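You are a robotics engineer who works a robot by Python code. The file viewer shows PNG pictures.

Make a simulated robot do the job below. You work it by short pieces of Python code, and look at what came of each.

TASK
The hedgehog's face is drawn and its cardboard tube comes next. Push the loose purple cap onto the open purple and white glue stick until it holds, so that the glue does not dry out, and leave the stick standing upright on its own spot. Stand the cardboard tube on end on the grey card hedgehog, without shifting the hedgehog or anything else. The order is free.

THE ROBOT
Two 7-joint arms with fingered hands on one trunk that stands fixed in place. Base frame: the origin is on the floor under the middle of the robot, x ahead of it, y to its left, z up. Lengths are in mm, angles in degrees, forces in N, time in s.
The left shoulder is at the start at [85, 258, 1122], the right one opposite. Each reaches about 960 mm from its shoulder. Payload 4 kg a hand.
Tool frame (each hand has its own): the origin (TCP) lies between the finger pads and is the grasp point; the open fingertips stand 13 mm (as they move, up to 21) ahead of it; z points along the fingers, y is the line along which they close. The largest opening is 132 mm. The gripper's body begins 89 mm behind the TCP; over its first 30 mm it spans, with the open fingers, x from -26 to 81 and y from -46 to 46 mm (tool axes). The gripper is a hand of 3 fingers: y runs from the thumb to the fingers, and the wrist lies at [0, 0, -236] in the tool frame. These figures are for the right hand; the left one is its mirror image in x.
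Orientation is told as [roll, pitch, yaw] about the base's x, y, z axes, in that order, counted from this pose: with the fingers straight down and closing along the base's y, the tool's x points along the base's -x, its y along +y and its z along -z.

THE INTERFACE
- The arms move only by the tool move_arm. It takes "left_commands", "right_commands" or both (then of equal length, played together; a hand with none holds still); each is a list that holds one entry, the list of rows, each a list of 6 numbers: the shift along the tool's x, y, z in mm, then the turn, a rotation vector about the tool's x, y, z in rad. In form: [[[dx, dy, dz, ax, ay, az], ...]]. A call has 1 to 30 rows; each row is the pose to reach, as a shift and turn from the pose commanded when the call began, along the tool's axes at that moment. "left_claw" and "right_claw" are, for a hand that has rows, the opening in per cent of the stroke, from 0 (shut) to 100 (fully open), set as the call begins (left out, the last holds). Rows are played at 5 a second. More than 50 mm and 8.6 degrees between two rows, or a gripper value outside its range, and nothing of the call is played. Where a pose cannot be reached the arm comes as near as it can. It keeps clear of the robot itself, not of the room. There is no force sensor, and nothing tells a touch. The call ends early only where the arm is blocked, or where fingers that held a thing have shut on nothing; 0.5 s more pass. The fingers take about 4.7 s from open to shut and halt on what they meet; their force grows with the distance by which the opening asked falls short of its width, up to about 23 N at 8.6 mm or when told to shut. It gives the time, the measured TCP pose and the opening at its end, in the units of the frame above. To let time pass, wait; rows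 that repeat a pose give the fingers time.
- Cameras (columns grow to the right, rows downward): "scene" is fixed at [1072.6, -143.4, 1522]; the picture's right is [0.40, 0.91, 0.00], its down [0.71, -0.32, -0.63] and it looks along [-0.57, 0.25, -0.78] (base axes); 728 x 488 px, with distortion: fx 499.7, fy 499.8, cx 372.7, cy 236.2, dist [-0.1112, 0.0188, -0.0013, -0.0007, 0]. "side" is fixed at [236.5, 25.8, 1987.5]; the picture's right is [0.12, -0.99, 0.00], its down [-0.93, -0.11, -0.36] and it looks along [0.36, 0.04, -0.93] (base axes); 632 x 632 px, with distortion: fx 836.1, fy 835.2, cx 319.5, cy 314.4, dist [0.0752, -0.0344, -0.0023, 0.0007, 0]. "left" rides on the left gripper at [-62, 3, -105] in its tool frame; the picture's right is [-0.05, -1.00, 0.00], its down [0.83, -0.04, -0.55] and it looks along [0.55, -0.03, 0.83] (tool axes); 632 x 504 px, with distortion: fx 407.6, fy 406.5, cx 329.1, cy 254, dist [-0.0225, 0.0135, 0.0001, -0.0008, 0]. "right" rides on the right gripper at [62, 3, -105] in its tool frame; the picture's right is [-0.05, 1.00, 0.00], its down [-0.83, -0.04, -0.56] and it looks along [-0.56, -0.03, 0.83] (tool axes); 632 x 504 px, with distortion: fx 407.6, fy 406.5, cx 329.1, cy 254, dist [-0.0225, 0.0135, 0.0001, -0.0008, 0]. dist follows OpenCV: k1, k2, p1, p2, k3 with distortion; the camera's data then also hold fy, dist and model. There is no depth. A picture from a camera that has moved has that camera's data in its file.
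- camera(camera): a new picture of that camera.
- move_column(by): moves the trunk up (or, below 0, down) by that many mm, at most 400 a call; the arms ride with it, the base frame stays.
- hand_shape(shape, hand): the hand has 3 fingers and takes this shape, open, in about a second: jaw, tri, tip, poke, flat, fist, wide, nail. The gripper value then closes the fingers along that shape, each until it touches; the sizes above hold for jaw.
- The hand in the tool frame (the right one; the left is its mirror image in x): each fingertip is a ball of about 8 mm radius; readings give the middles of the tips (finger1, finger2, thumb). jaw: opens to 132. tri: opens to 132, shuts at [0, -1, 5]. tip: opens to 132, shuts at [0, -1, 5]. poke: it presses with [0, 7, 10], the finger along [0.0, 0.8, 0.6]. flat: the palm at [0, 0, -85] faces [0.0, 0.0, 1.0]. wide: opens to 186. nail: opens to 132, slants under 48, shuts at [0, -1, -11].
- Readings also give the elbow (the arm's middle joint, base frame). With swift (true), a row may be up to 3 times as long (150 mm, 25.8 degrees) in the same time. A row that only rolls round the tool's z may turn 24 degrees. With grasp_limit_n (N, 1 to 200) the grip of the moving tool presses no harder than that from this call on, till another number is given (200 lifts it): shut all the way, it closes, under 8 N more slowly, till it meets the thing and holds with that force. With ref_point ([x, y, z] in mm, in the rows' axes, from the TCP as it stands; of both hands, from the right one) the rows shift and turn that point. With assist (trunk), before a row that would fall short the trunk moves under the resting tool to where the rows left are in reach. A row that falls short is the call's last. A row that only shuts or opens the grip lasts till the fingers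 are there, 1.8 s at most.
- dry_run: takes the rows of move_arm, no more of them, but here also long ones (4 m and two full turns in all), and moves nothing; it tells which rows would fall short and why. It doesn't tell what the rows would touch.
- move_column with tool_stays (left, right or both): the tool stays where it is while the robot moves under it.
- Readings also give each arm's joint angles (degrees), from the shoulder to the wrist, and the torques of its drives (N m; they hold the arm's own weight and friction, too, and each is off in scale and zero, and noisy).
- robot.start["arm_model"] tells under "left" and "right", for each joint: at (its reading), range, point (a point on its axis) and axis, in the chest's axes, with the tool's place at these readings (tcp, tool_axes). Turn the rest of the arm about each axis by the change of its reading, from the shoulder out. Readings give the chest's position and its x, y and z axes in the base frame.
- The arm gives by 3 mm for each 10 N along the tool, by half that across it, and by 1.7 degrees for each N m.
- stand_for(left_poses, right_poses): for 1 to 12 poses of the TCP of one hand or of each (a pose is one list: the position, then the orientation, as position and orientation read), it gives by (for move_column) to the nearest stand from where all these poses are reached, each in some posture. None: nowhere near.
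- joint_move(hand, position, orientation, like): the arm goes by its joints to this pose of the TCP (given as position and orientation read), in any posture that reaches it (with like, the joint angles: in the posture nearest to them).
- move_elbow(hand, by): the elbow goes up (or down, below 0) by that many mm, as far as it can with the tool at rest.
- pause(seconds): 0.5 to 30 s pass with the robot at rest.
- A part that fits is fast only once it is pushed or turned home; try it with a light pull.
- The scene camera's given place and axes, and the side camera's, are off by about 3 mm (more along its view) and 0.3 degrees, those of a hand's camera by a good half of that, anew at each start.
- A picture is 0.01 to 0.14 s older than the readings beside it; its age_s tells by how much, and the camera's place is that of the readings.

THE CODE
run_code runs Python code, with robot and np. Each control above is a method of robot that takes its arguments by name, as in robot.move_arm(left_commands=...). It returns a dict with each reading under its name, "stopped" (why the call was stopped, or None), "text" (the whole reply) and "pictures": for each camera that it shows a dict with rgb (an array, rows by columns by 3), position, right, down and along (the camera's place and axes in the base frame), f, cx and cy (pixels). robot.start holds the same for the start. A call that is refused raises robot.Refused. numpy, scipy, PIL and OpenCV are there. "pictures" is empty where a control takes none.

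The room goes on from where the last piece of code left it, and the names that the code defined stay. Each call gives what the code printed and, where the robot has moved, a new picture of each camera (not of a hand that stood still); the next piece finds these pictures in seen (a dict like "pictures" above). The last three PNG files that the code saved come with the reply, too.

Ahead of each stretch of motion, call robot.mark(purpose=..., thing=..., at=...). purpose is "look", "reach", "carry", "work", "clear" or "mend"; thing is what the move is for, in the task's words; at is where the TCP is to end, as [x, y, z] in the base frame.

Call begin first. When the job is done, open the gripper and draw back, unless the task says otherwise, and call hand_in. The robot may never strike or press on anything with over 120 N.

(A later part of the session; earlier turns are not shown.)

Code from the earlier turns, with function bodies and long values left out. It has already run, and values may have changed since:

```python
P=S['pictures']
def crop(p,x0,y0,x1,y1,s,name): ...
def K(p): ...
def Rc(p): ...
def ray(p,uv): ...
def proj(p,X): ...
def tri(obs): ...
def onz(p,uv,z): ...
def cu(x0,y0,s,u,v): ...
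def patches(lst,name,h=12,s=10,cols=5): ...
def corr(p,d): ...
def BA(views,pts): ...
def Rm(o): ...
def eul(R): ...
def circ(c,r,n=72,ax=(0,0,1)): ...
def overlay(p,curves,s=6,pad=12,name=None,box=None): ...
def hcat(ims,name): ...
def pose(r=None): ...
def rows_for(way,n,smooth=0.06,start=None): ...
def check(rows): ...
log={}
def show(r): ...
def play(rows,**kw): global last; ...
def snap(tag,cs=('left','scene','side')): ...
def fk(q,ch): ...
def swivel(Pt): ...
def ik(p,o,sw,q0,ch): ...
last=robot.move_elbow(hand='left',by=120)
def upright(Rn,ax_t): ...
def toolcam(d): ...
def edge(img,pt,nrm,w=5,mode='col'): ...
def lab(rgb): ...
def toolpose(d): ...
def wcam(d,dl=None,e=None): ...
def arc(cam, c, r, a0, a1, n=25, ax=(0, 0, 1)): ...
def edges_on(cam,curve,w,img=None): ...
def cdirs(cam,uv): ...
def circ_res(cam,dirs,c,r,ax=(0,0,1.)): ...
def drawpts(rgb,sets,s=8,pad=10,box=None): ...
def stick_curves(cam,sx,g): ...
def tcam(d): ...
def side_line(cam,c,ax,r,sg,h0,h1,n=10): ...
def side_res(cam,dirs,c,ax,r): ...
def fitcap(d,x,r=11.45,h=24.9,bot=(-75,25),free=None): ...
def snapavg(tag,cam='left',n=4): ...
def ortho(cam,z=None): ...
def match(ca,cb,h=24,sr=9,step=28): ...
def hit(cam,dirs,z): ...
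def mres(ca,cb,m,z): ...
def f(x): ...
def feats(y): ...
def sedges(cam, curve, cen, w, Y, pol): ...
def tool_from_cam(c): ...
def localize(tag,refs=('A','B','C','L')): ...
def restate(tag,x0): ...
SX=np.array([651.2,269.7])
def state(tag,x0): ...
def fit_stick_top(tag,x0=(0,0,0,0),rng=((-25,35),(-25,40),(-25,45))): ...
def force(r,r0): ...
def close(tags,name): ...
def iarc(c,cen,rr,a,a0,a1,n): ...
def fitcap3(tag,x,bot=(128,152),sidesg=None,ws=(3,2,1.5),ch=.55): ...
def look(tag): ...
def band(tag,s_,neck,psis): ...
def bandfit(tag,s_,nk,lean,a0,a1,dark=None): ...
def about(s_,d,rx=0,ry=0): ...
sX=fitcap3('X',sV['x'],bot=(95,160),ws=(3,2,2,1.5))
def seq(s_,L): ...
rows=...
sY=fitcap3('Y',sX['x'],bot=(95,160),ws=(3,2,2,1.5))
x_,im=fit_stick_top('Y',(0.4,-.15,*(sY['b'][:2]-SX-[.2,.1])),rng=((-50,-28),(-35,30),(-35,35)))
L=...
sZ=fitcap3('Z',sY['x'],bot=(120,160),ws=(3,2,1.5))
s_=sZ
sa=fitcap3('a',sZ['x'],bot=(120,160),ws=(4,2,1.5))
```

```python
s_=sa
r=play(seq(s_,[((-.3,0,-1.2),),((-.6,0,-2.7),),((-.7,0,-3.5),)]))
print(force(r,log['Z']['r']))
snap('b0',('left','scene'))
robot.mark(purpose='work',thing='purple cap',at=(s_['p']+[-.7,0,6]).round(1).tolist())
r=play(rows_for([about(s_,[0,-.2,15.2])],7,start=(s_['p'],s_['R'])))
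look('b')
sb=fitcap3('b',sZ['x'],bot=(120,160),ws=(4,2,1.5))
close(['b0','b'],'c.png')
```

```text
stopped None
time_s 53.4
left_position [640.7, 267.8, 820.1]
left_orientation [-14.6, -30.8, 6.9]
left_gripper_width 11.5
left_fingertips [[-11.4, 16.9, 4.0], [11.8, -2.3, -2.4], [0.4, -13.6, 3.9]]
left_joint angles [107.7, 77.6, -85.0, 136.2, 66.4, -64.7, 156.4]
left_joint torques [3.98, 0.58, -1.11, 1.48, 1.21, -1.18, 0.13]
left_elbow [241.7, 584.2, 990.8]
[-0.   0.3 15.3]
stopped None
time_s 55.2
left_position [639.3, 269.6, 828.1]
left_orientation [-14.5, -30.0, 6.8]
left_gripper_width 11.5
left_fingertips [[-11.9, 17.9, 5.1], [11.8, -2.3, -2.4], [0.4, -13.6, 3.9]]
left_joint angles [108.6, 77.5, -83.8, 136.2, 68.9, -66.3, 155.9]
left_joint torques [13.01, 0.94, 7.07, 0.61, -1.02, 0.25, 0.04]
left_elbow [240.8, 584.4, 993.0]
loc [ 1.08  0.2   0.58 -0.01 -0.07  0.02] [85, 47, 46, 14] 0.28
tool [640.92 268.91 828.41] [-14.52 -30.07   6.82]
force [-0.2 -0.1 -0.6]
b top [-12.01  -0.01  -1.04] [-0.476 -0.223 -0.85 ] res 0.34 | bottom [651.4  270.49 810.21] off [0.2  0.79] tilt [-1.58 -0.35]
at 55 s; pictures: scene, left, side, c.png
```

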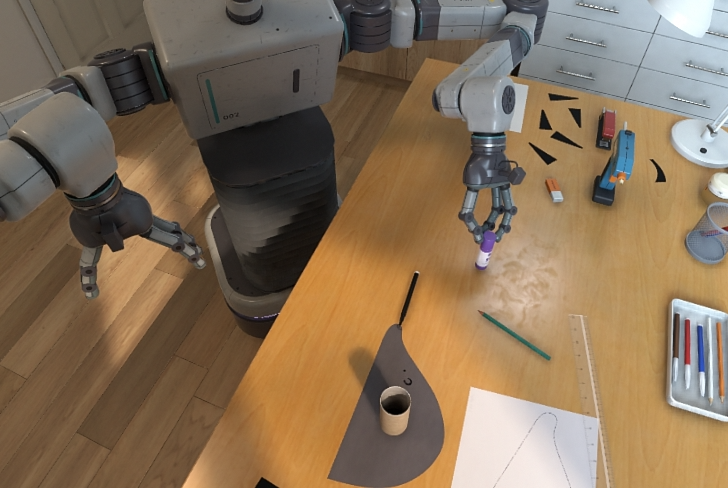

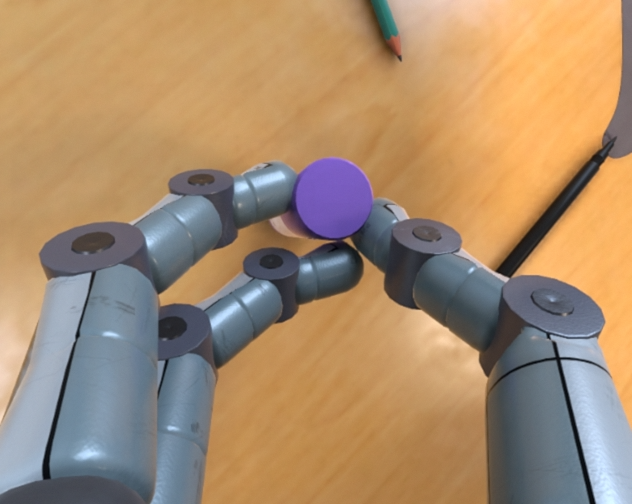

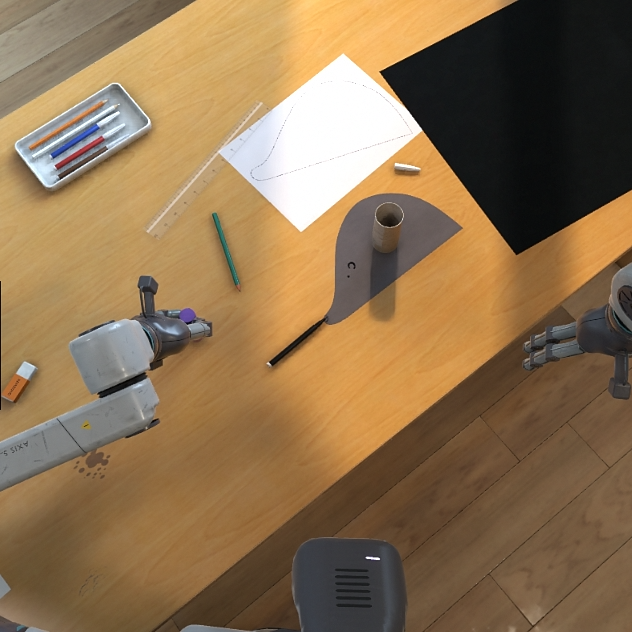

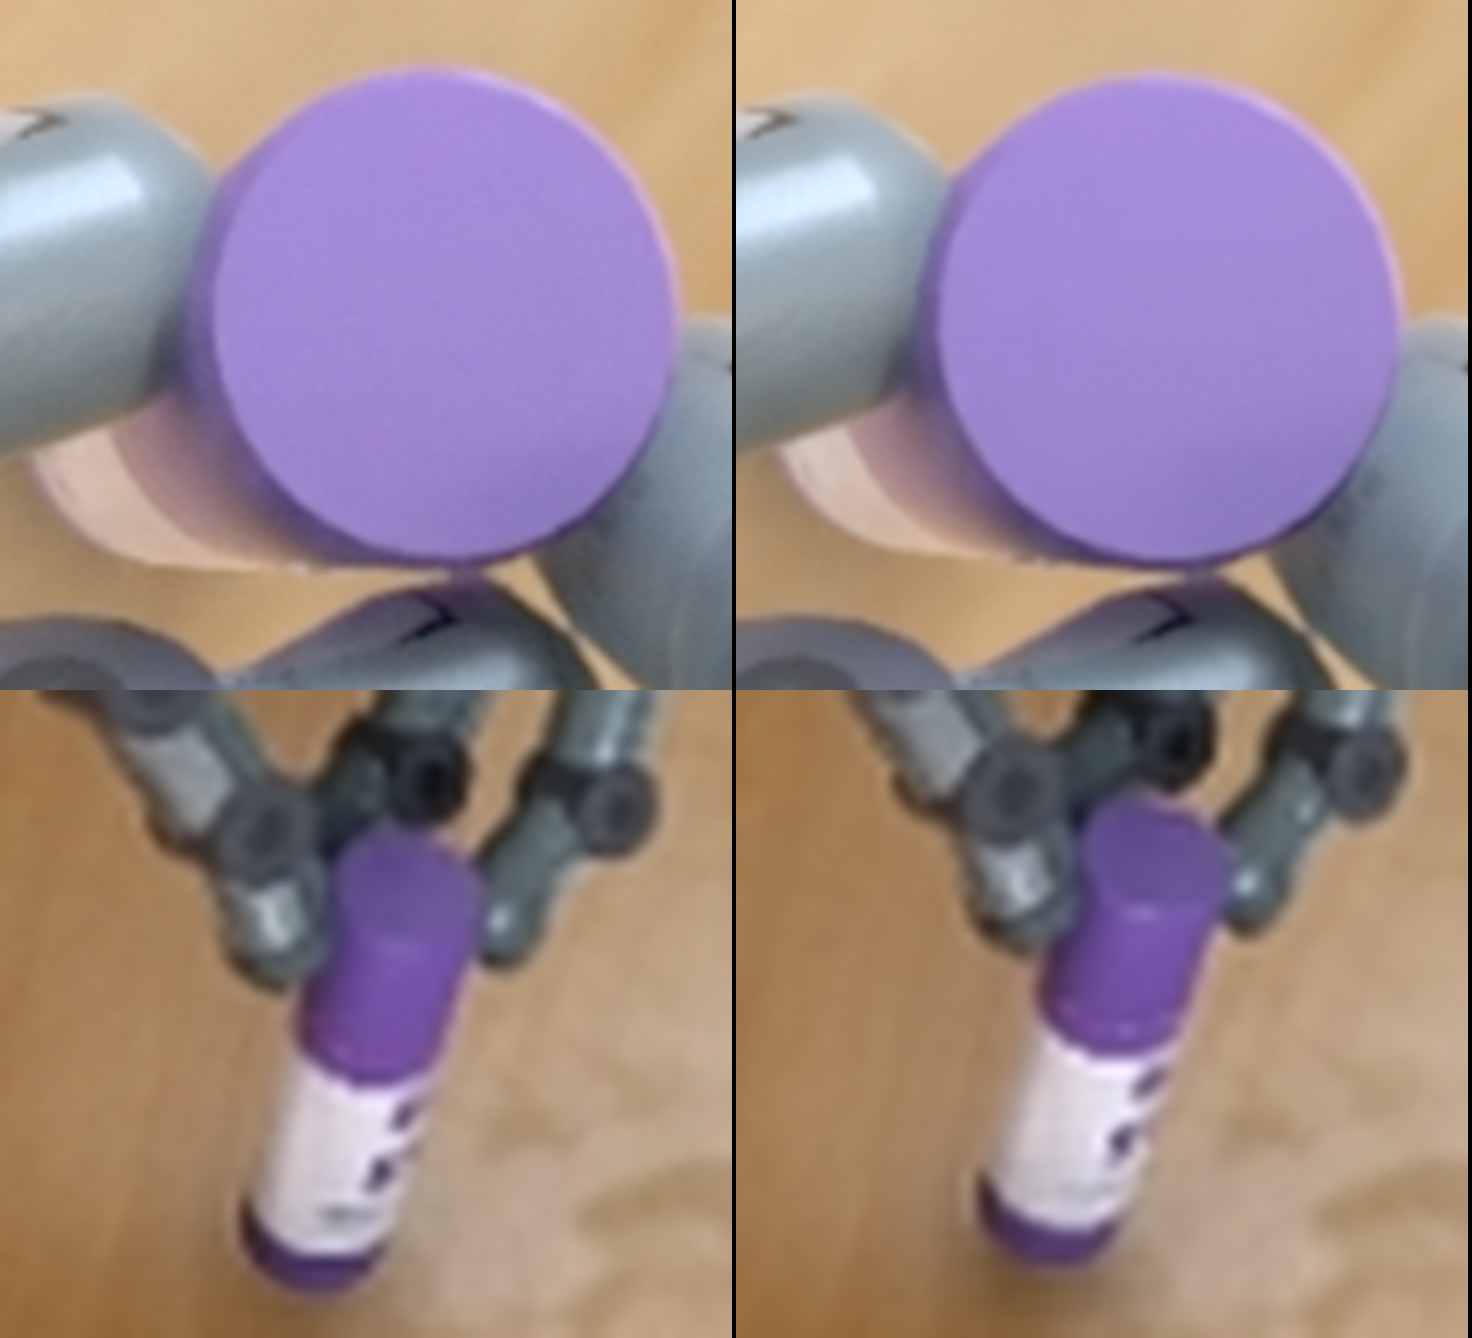

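```python
s_=sb
robot.mark(purpose='carry',thing='glue stick',at=(s_['p']+[0,-.5,-6.8]).round(1).tolist())
r=play(rows_for([about(s_,[0,-.5,-6.8])],5,start=(s_['p'],s_['R'])))
print(force(r,log['b']['r']))
snap('c0',('left','scene'))
robot.mark(purpose='clear',thing='glue stick',at=last['left_position'])
r=play(np.zeros((1,6)),left_claw=38)
snap('c')
close(['c0','c'],'c.png')
```

```text
stopped None
time_s 56.4
left_position [639.7, 267.6, 821.4]
left_orientation [-14.6, -30.0, 6.8]
left_gripper_width 11.5
left_fingertips [[-11.9, 17.9, 5.1], [11.8, -2.3, -2.4], [0.4, -13.6, 3.9]]
left_joint angles [107.7, 77.5, -84.2, 136.3, 67.7, -65.6, 156.2]
left_joint torques [10.92, 0.45, 5.28, 0.42, -0.75, -0.11, 0.09]
left_elbow [242.9, 584.1, 991.6]
[-1.2 -0.2  3.7]
stopped None
time_s 58.0
left_position [640.2, 267.0, 820.3]
left_orientation [-14.5, -30.1, 6.9]
left_gripper_width 49.7
left_fingertips [[-12.0, 33.7, 5.3], [12.1, 32.3, 5.1], [-0.4, -34.1, 4.1]]
left_joint angles [107.7, 77.5, -84.3, 136.2, 67.6, -65.6, 156.2]
left_joint torques [12.73, 0.96, 6.85, 0.98, -0.97, 0.26, 0.06]
left_elbow [244.1, 584.8, 988.3]
at 58 s; pictures: scene, left, side, c.png
```

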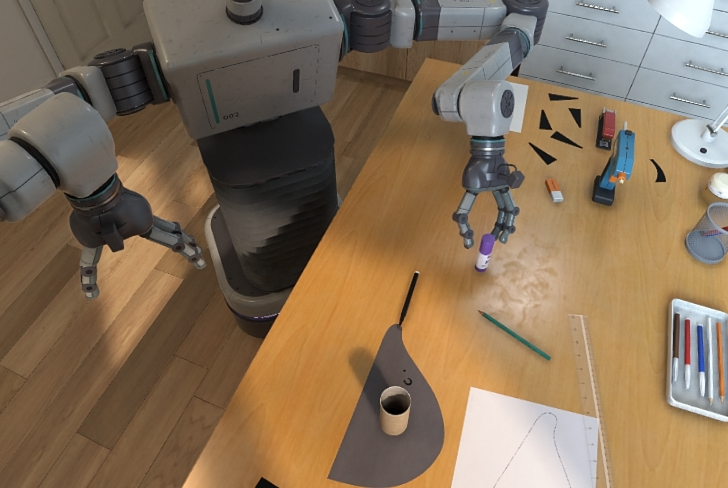

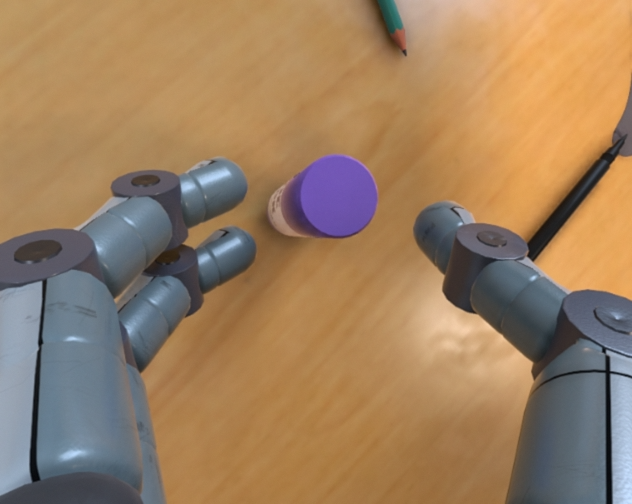

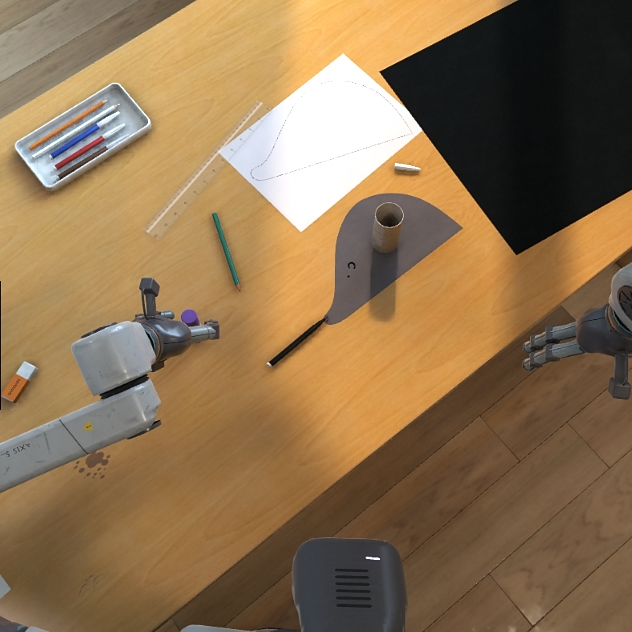

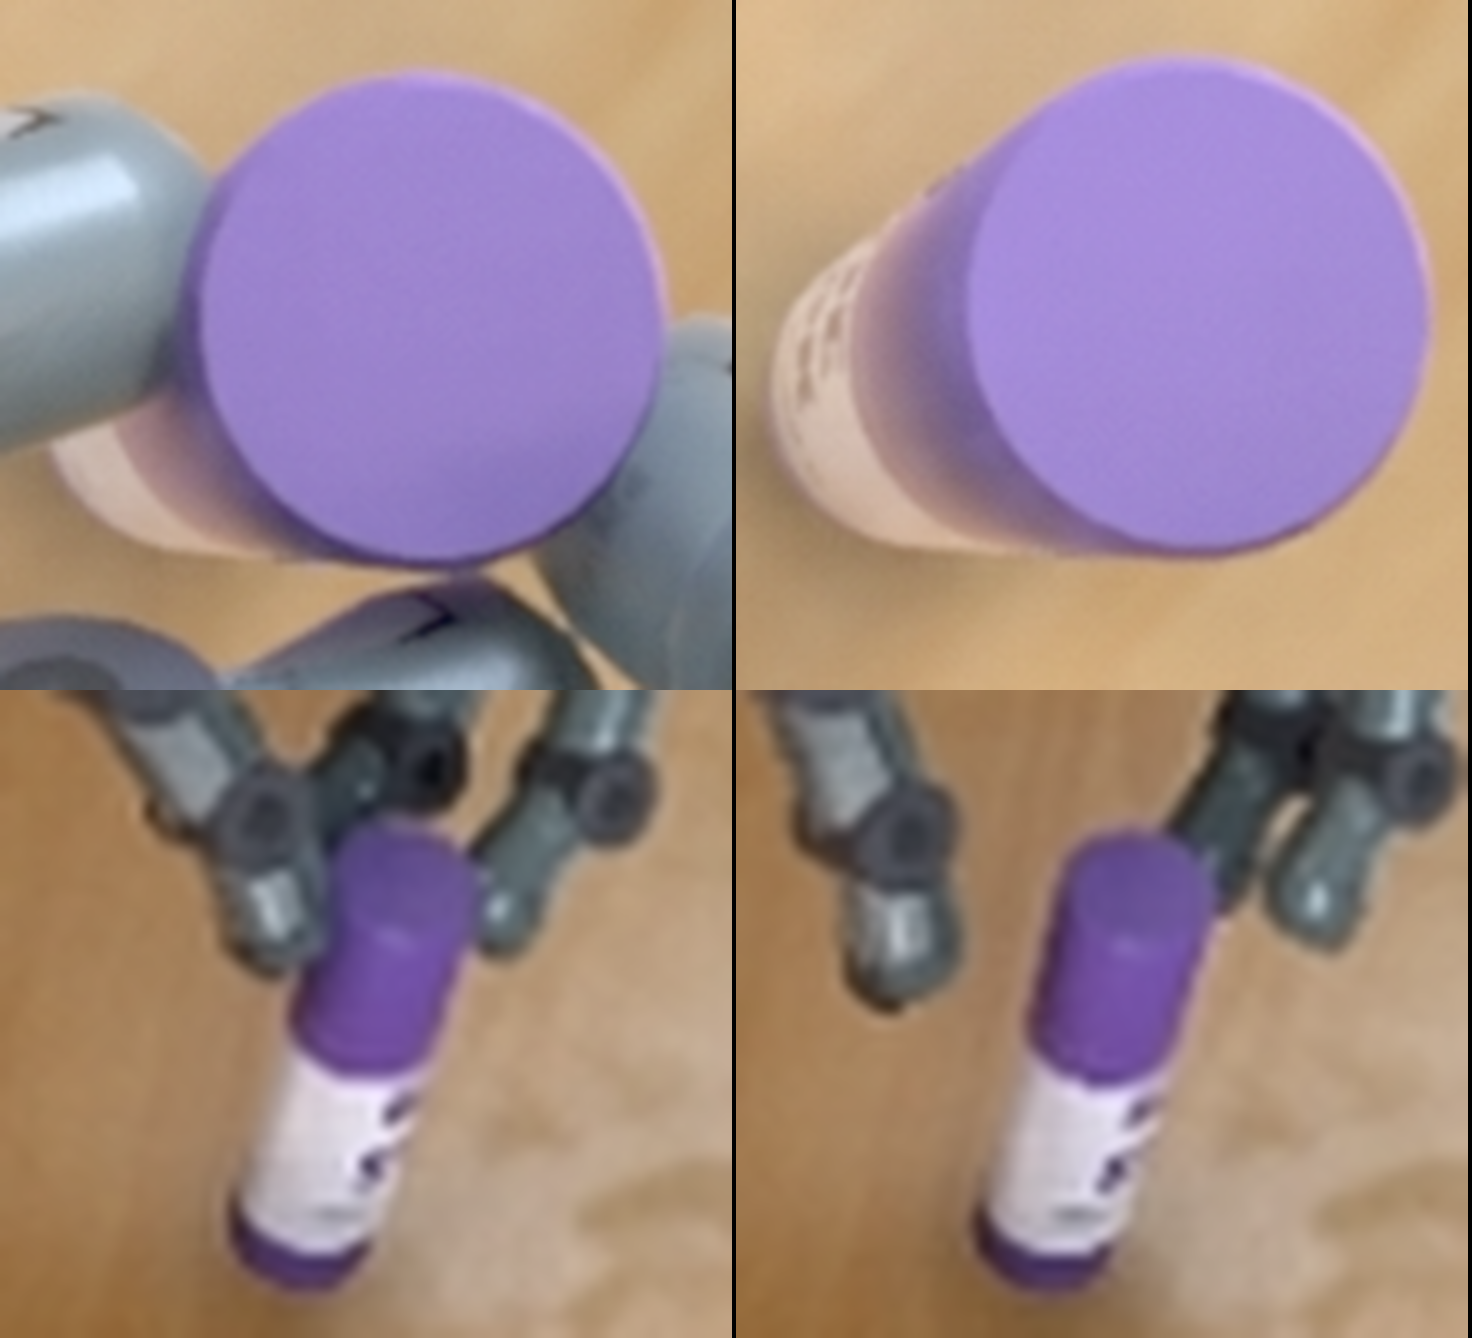

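```python
p,R=pose()
q=np.array([635,305,965.])
rows=rows_for([(p+[-5,3,50],R),(q,[-5,-25,3])],9,smooth=.1)
dr=robot.dry_run(left_commands=[rows.tolist()]);print(dr['text'])
if dr['text'].startswith('every row'):
    robot.mark(purpose='clear',thing='glue stick',at=q.tolist())
    r=play(rows,left_claw=80)
    d=snap('end')
    hcat([np.clip(np.abs(d[k]['rgb'].astype(int)-P[k]['rgb'])*3,0,255).astype(np.uint8) for k in('scene','side')],'a.png')
```

```text
every row is in reach
left fingertips at the last pose, as now bent (base frame): [[648.0, 339.0, 963.0], [626.0, 336.0, 953.0], [638.0, 271.0, 964.0]]
stopped None
time_s 60.1
left_position [635.1, 305.1, 965.7]
left_orientation [-4.9, -24.9, 2.7]
left_gripper_width 106.1
left_fingertips [[-11.2, 61.2, 6.1], [12.2, 60.4, 6.0], [0.5, -62.0, 4.9]]
left_joint angles [124.9, 70.4, -74.5, 126.0, 90.1, -91.8, 147.5]
left_joint torques [14.04, -2.8, 6.48, -1.73, -0.93, -0.02, 0.06]
left_elbow [274.5, 567.7, 1031.7]
at 60 s; pictures: scene, left, side, a.png
```

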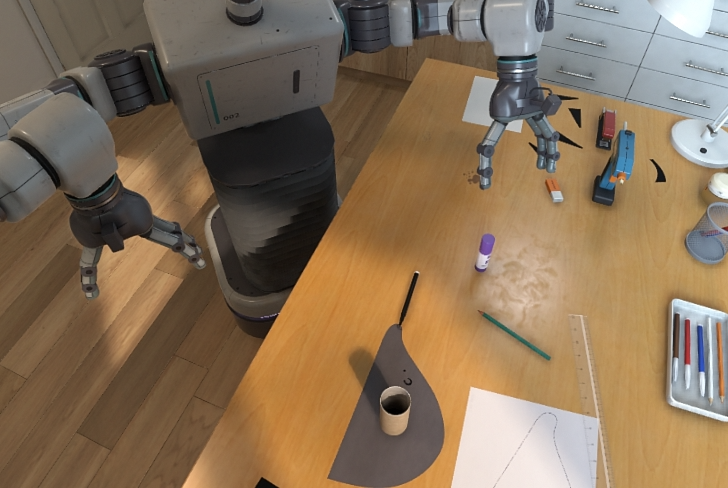

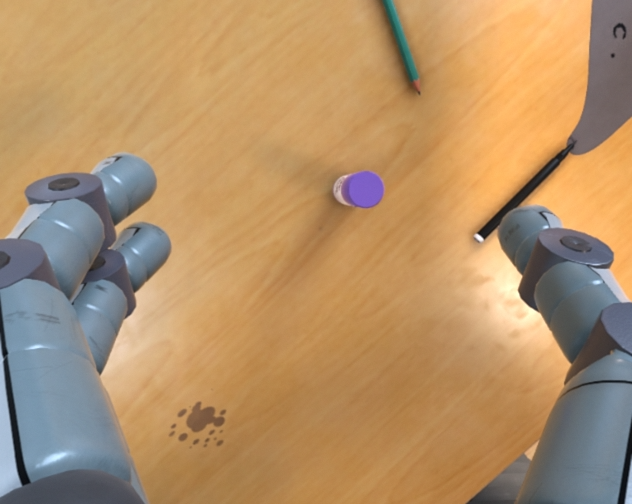

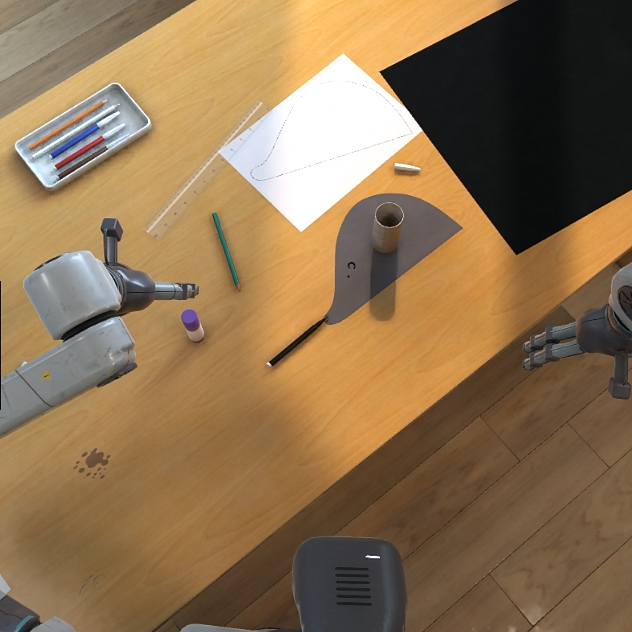

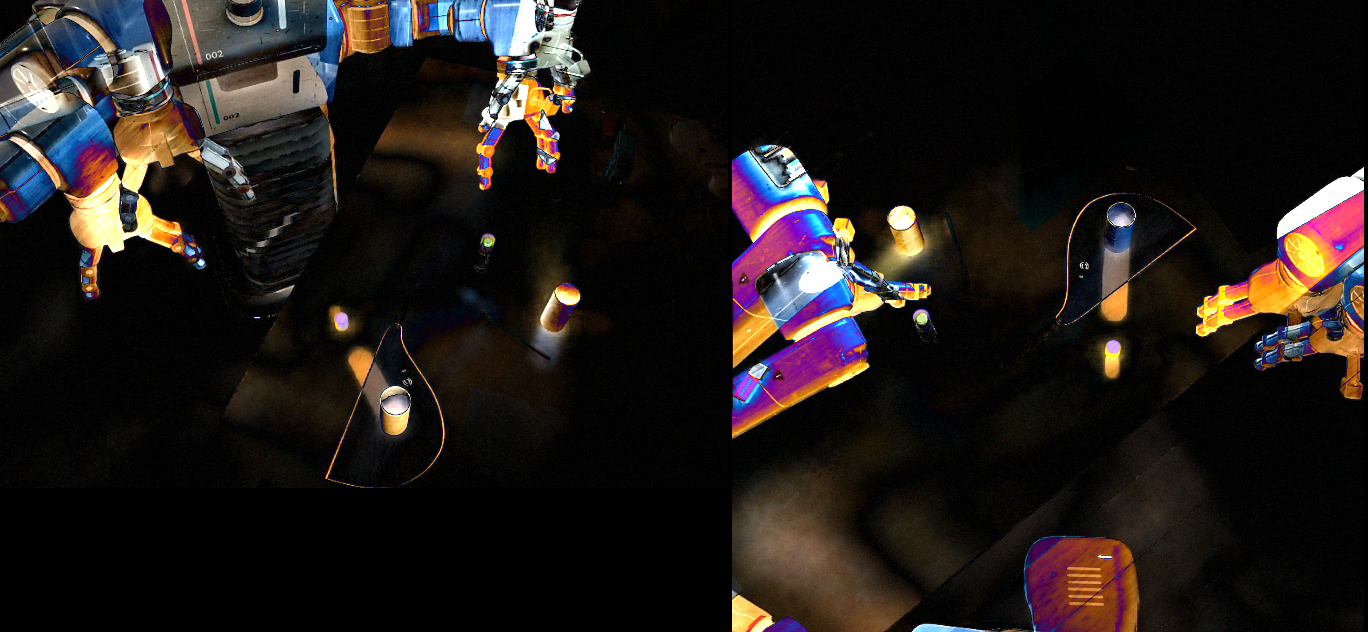

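Request:
hand_in()

```text
Handed in.
```

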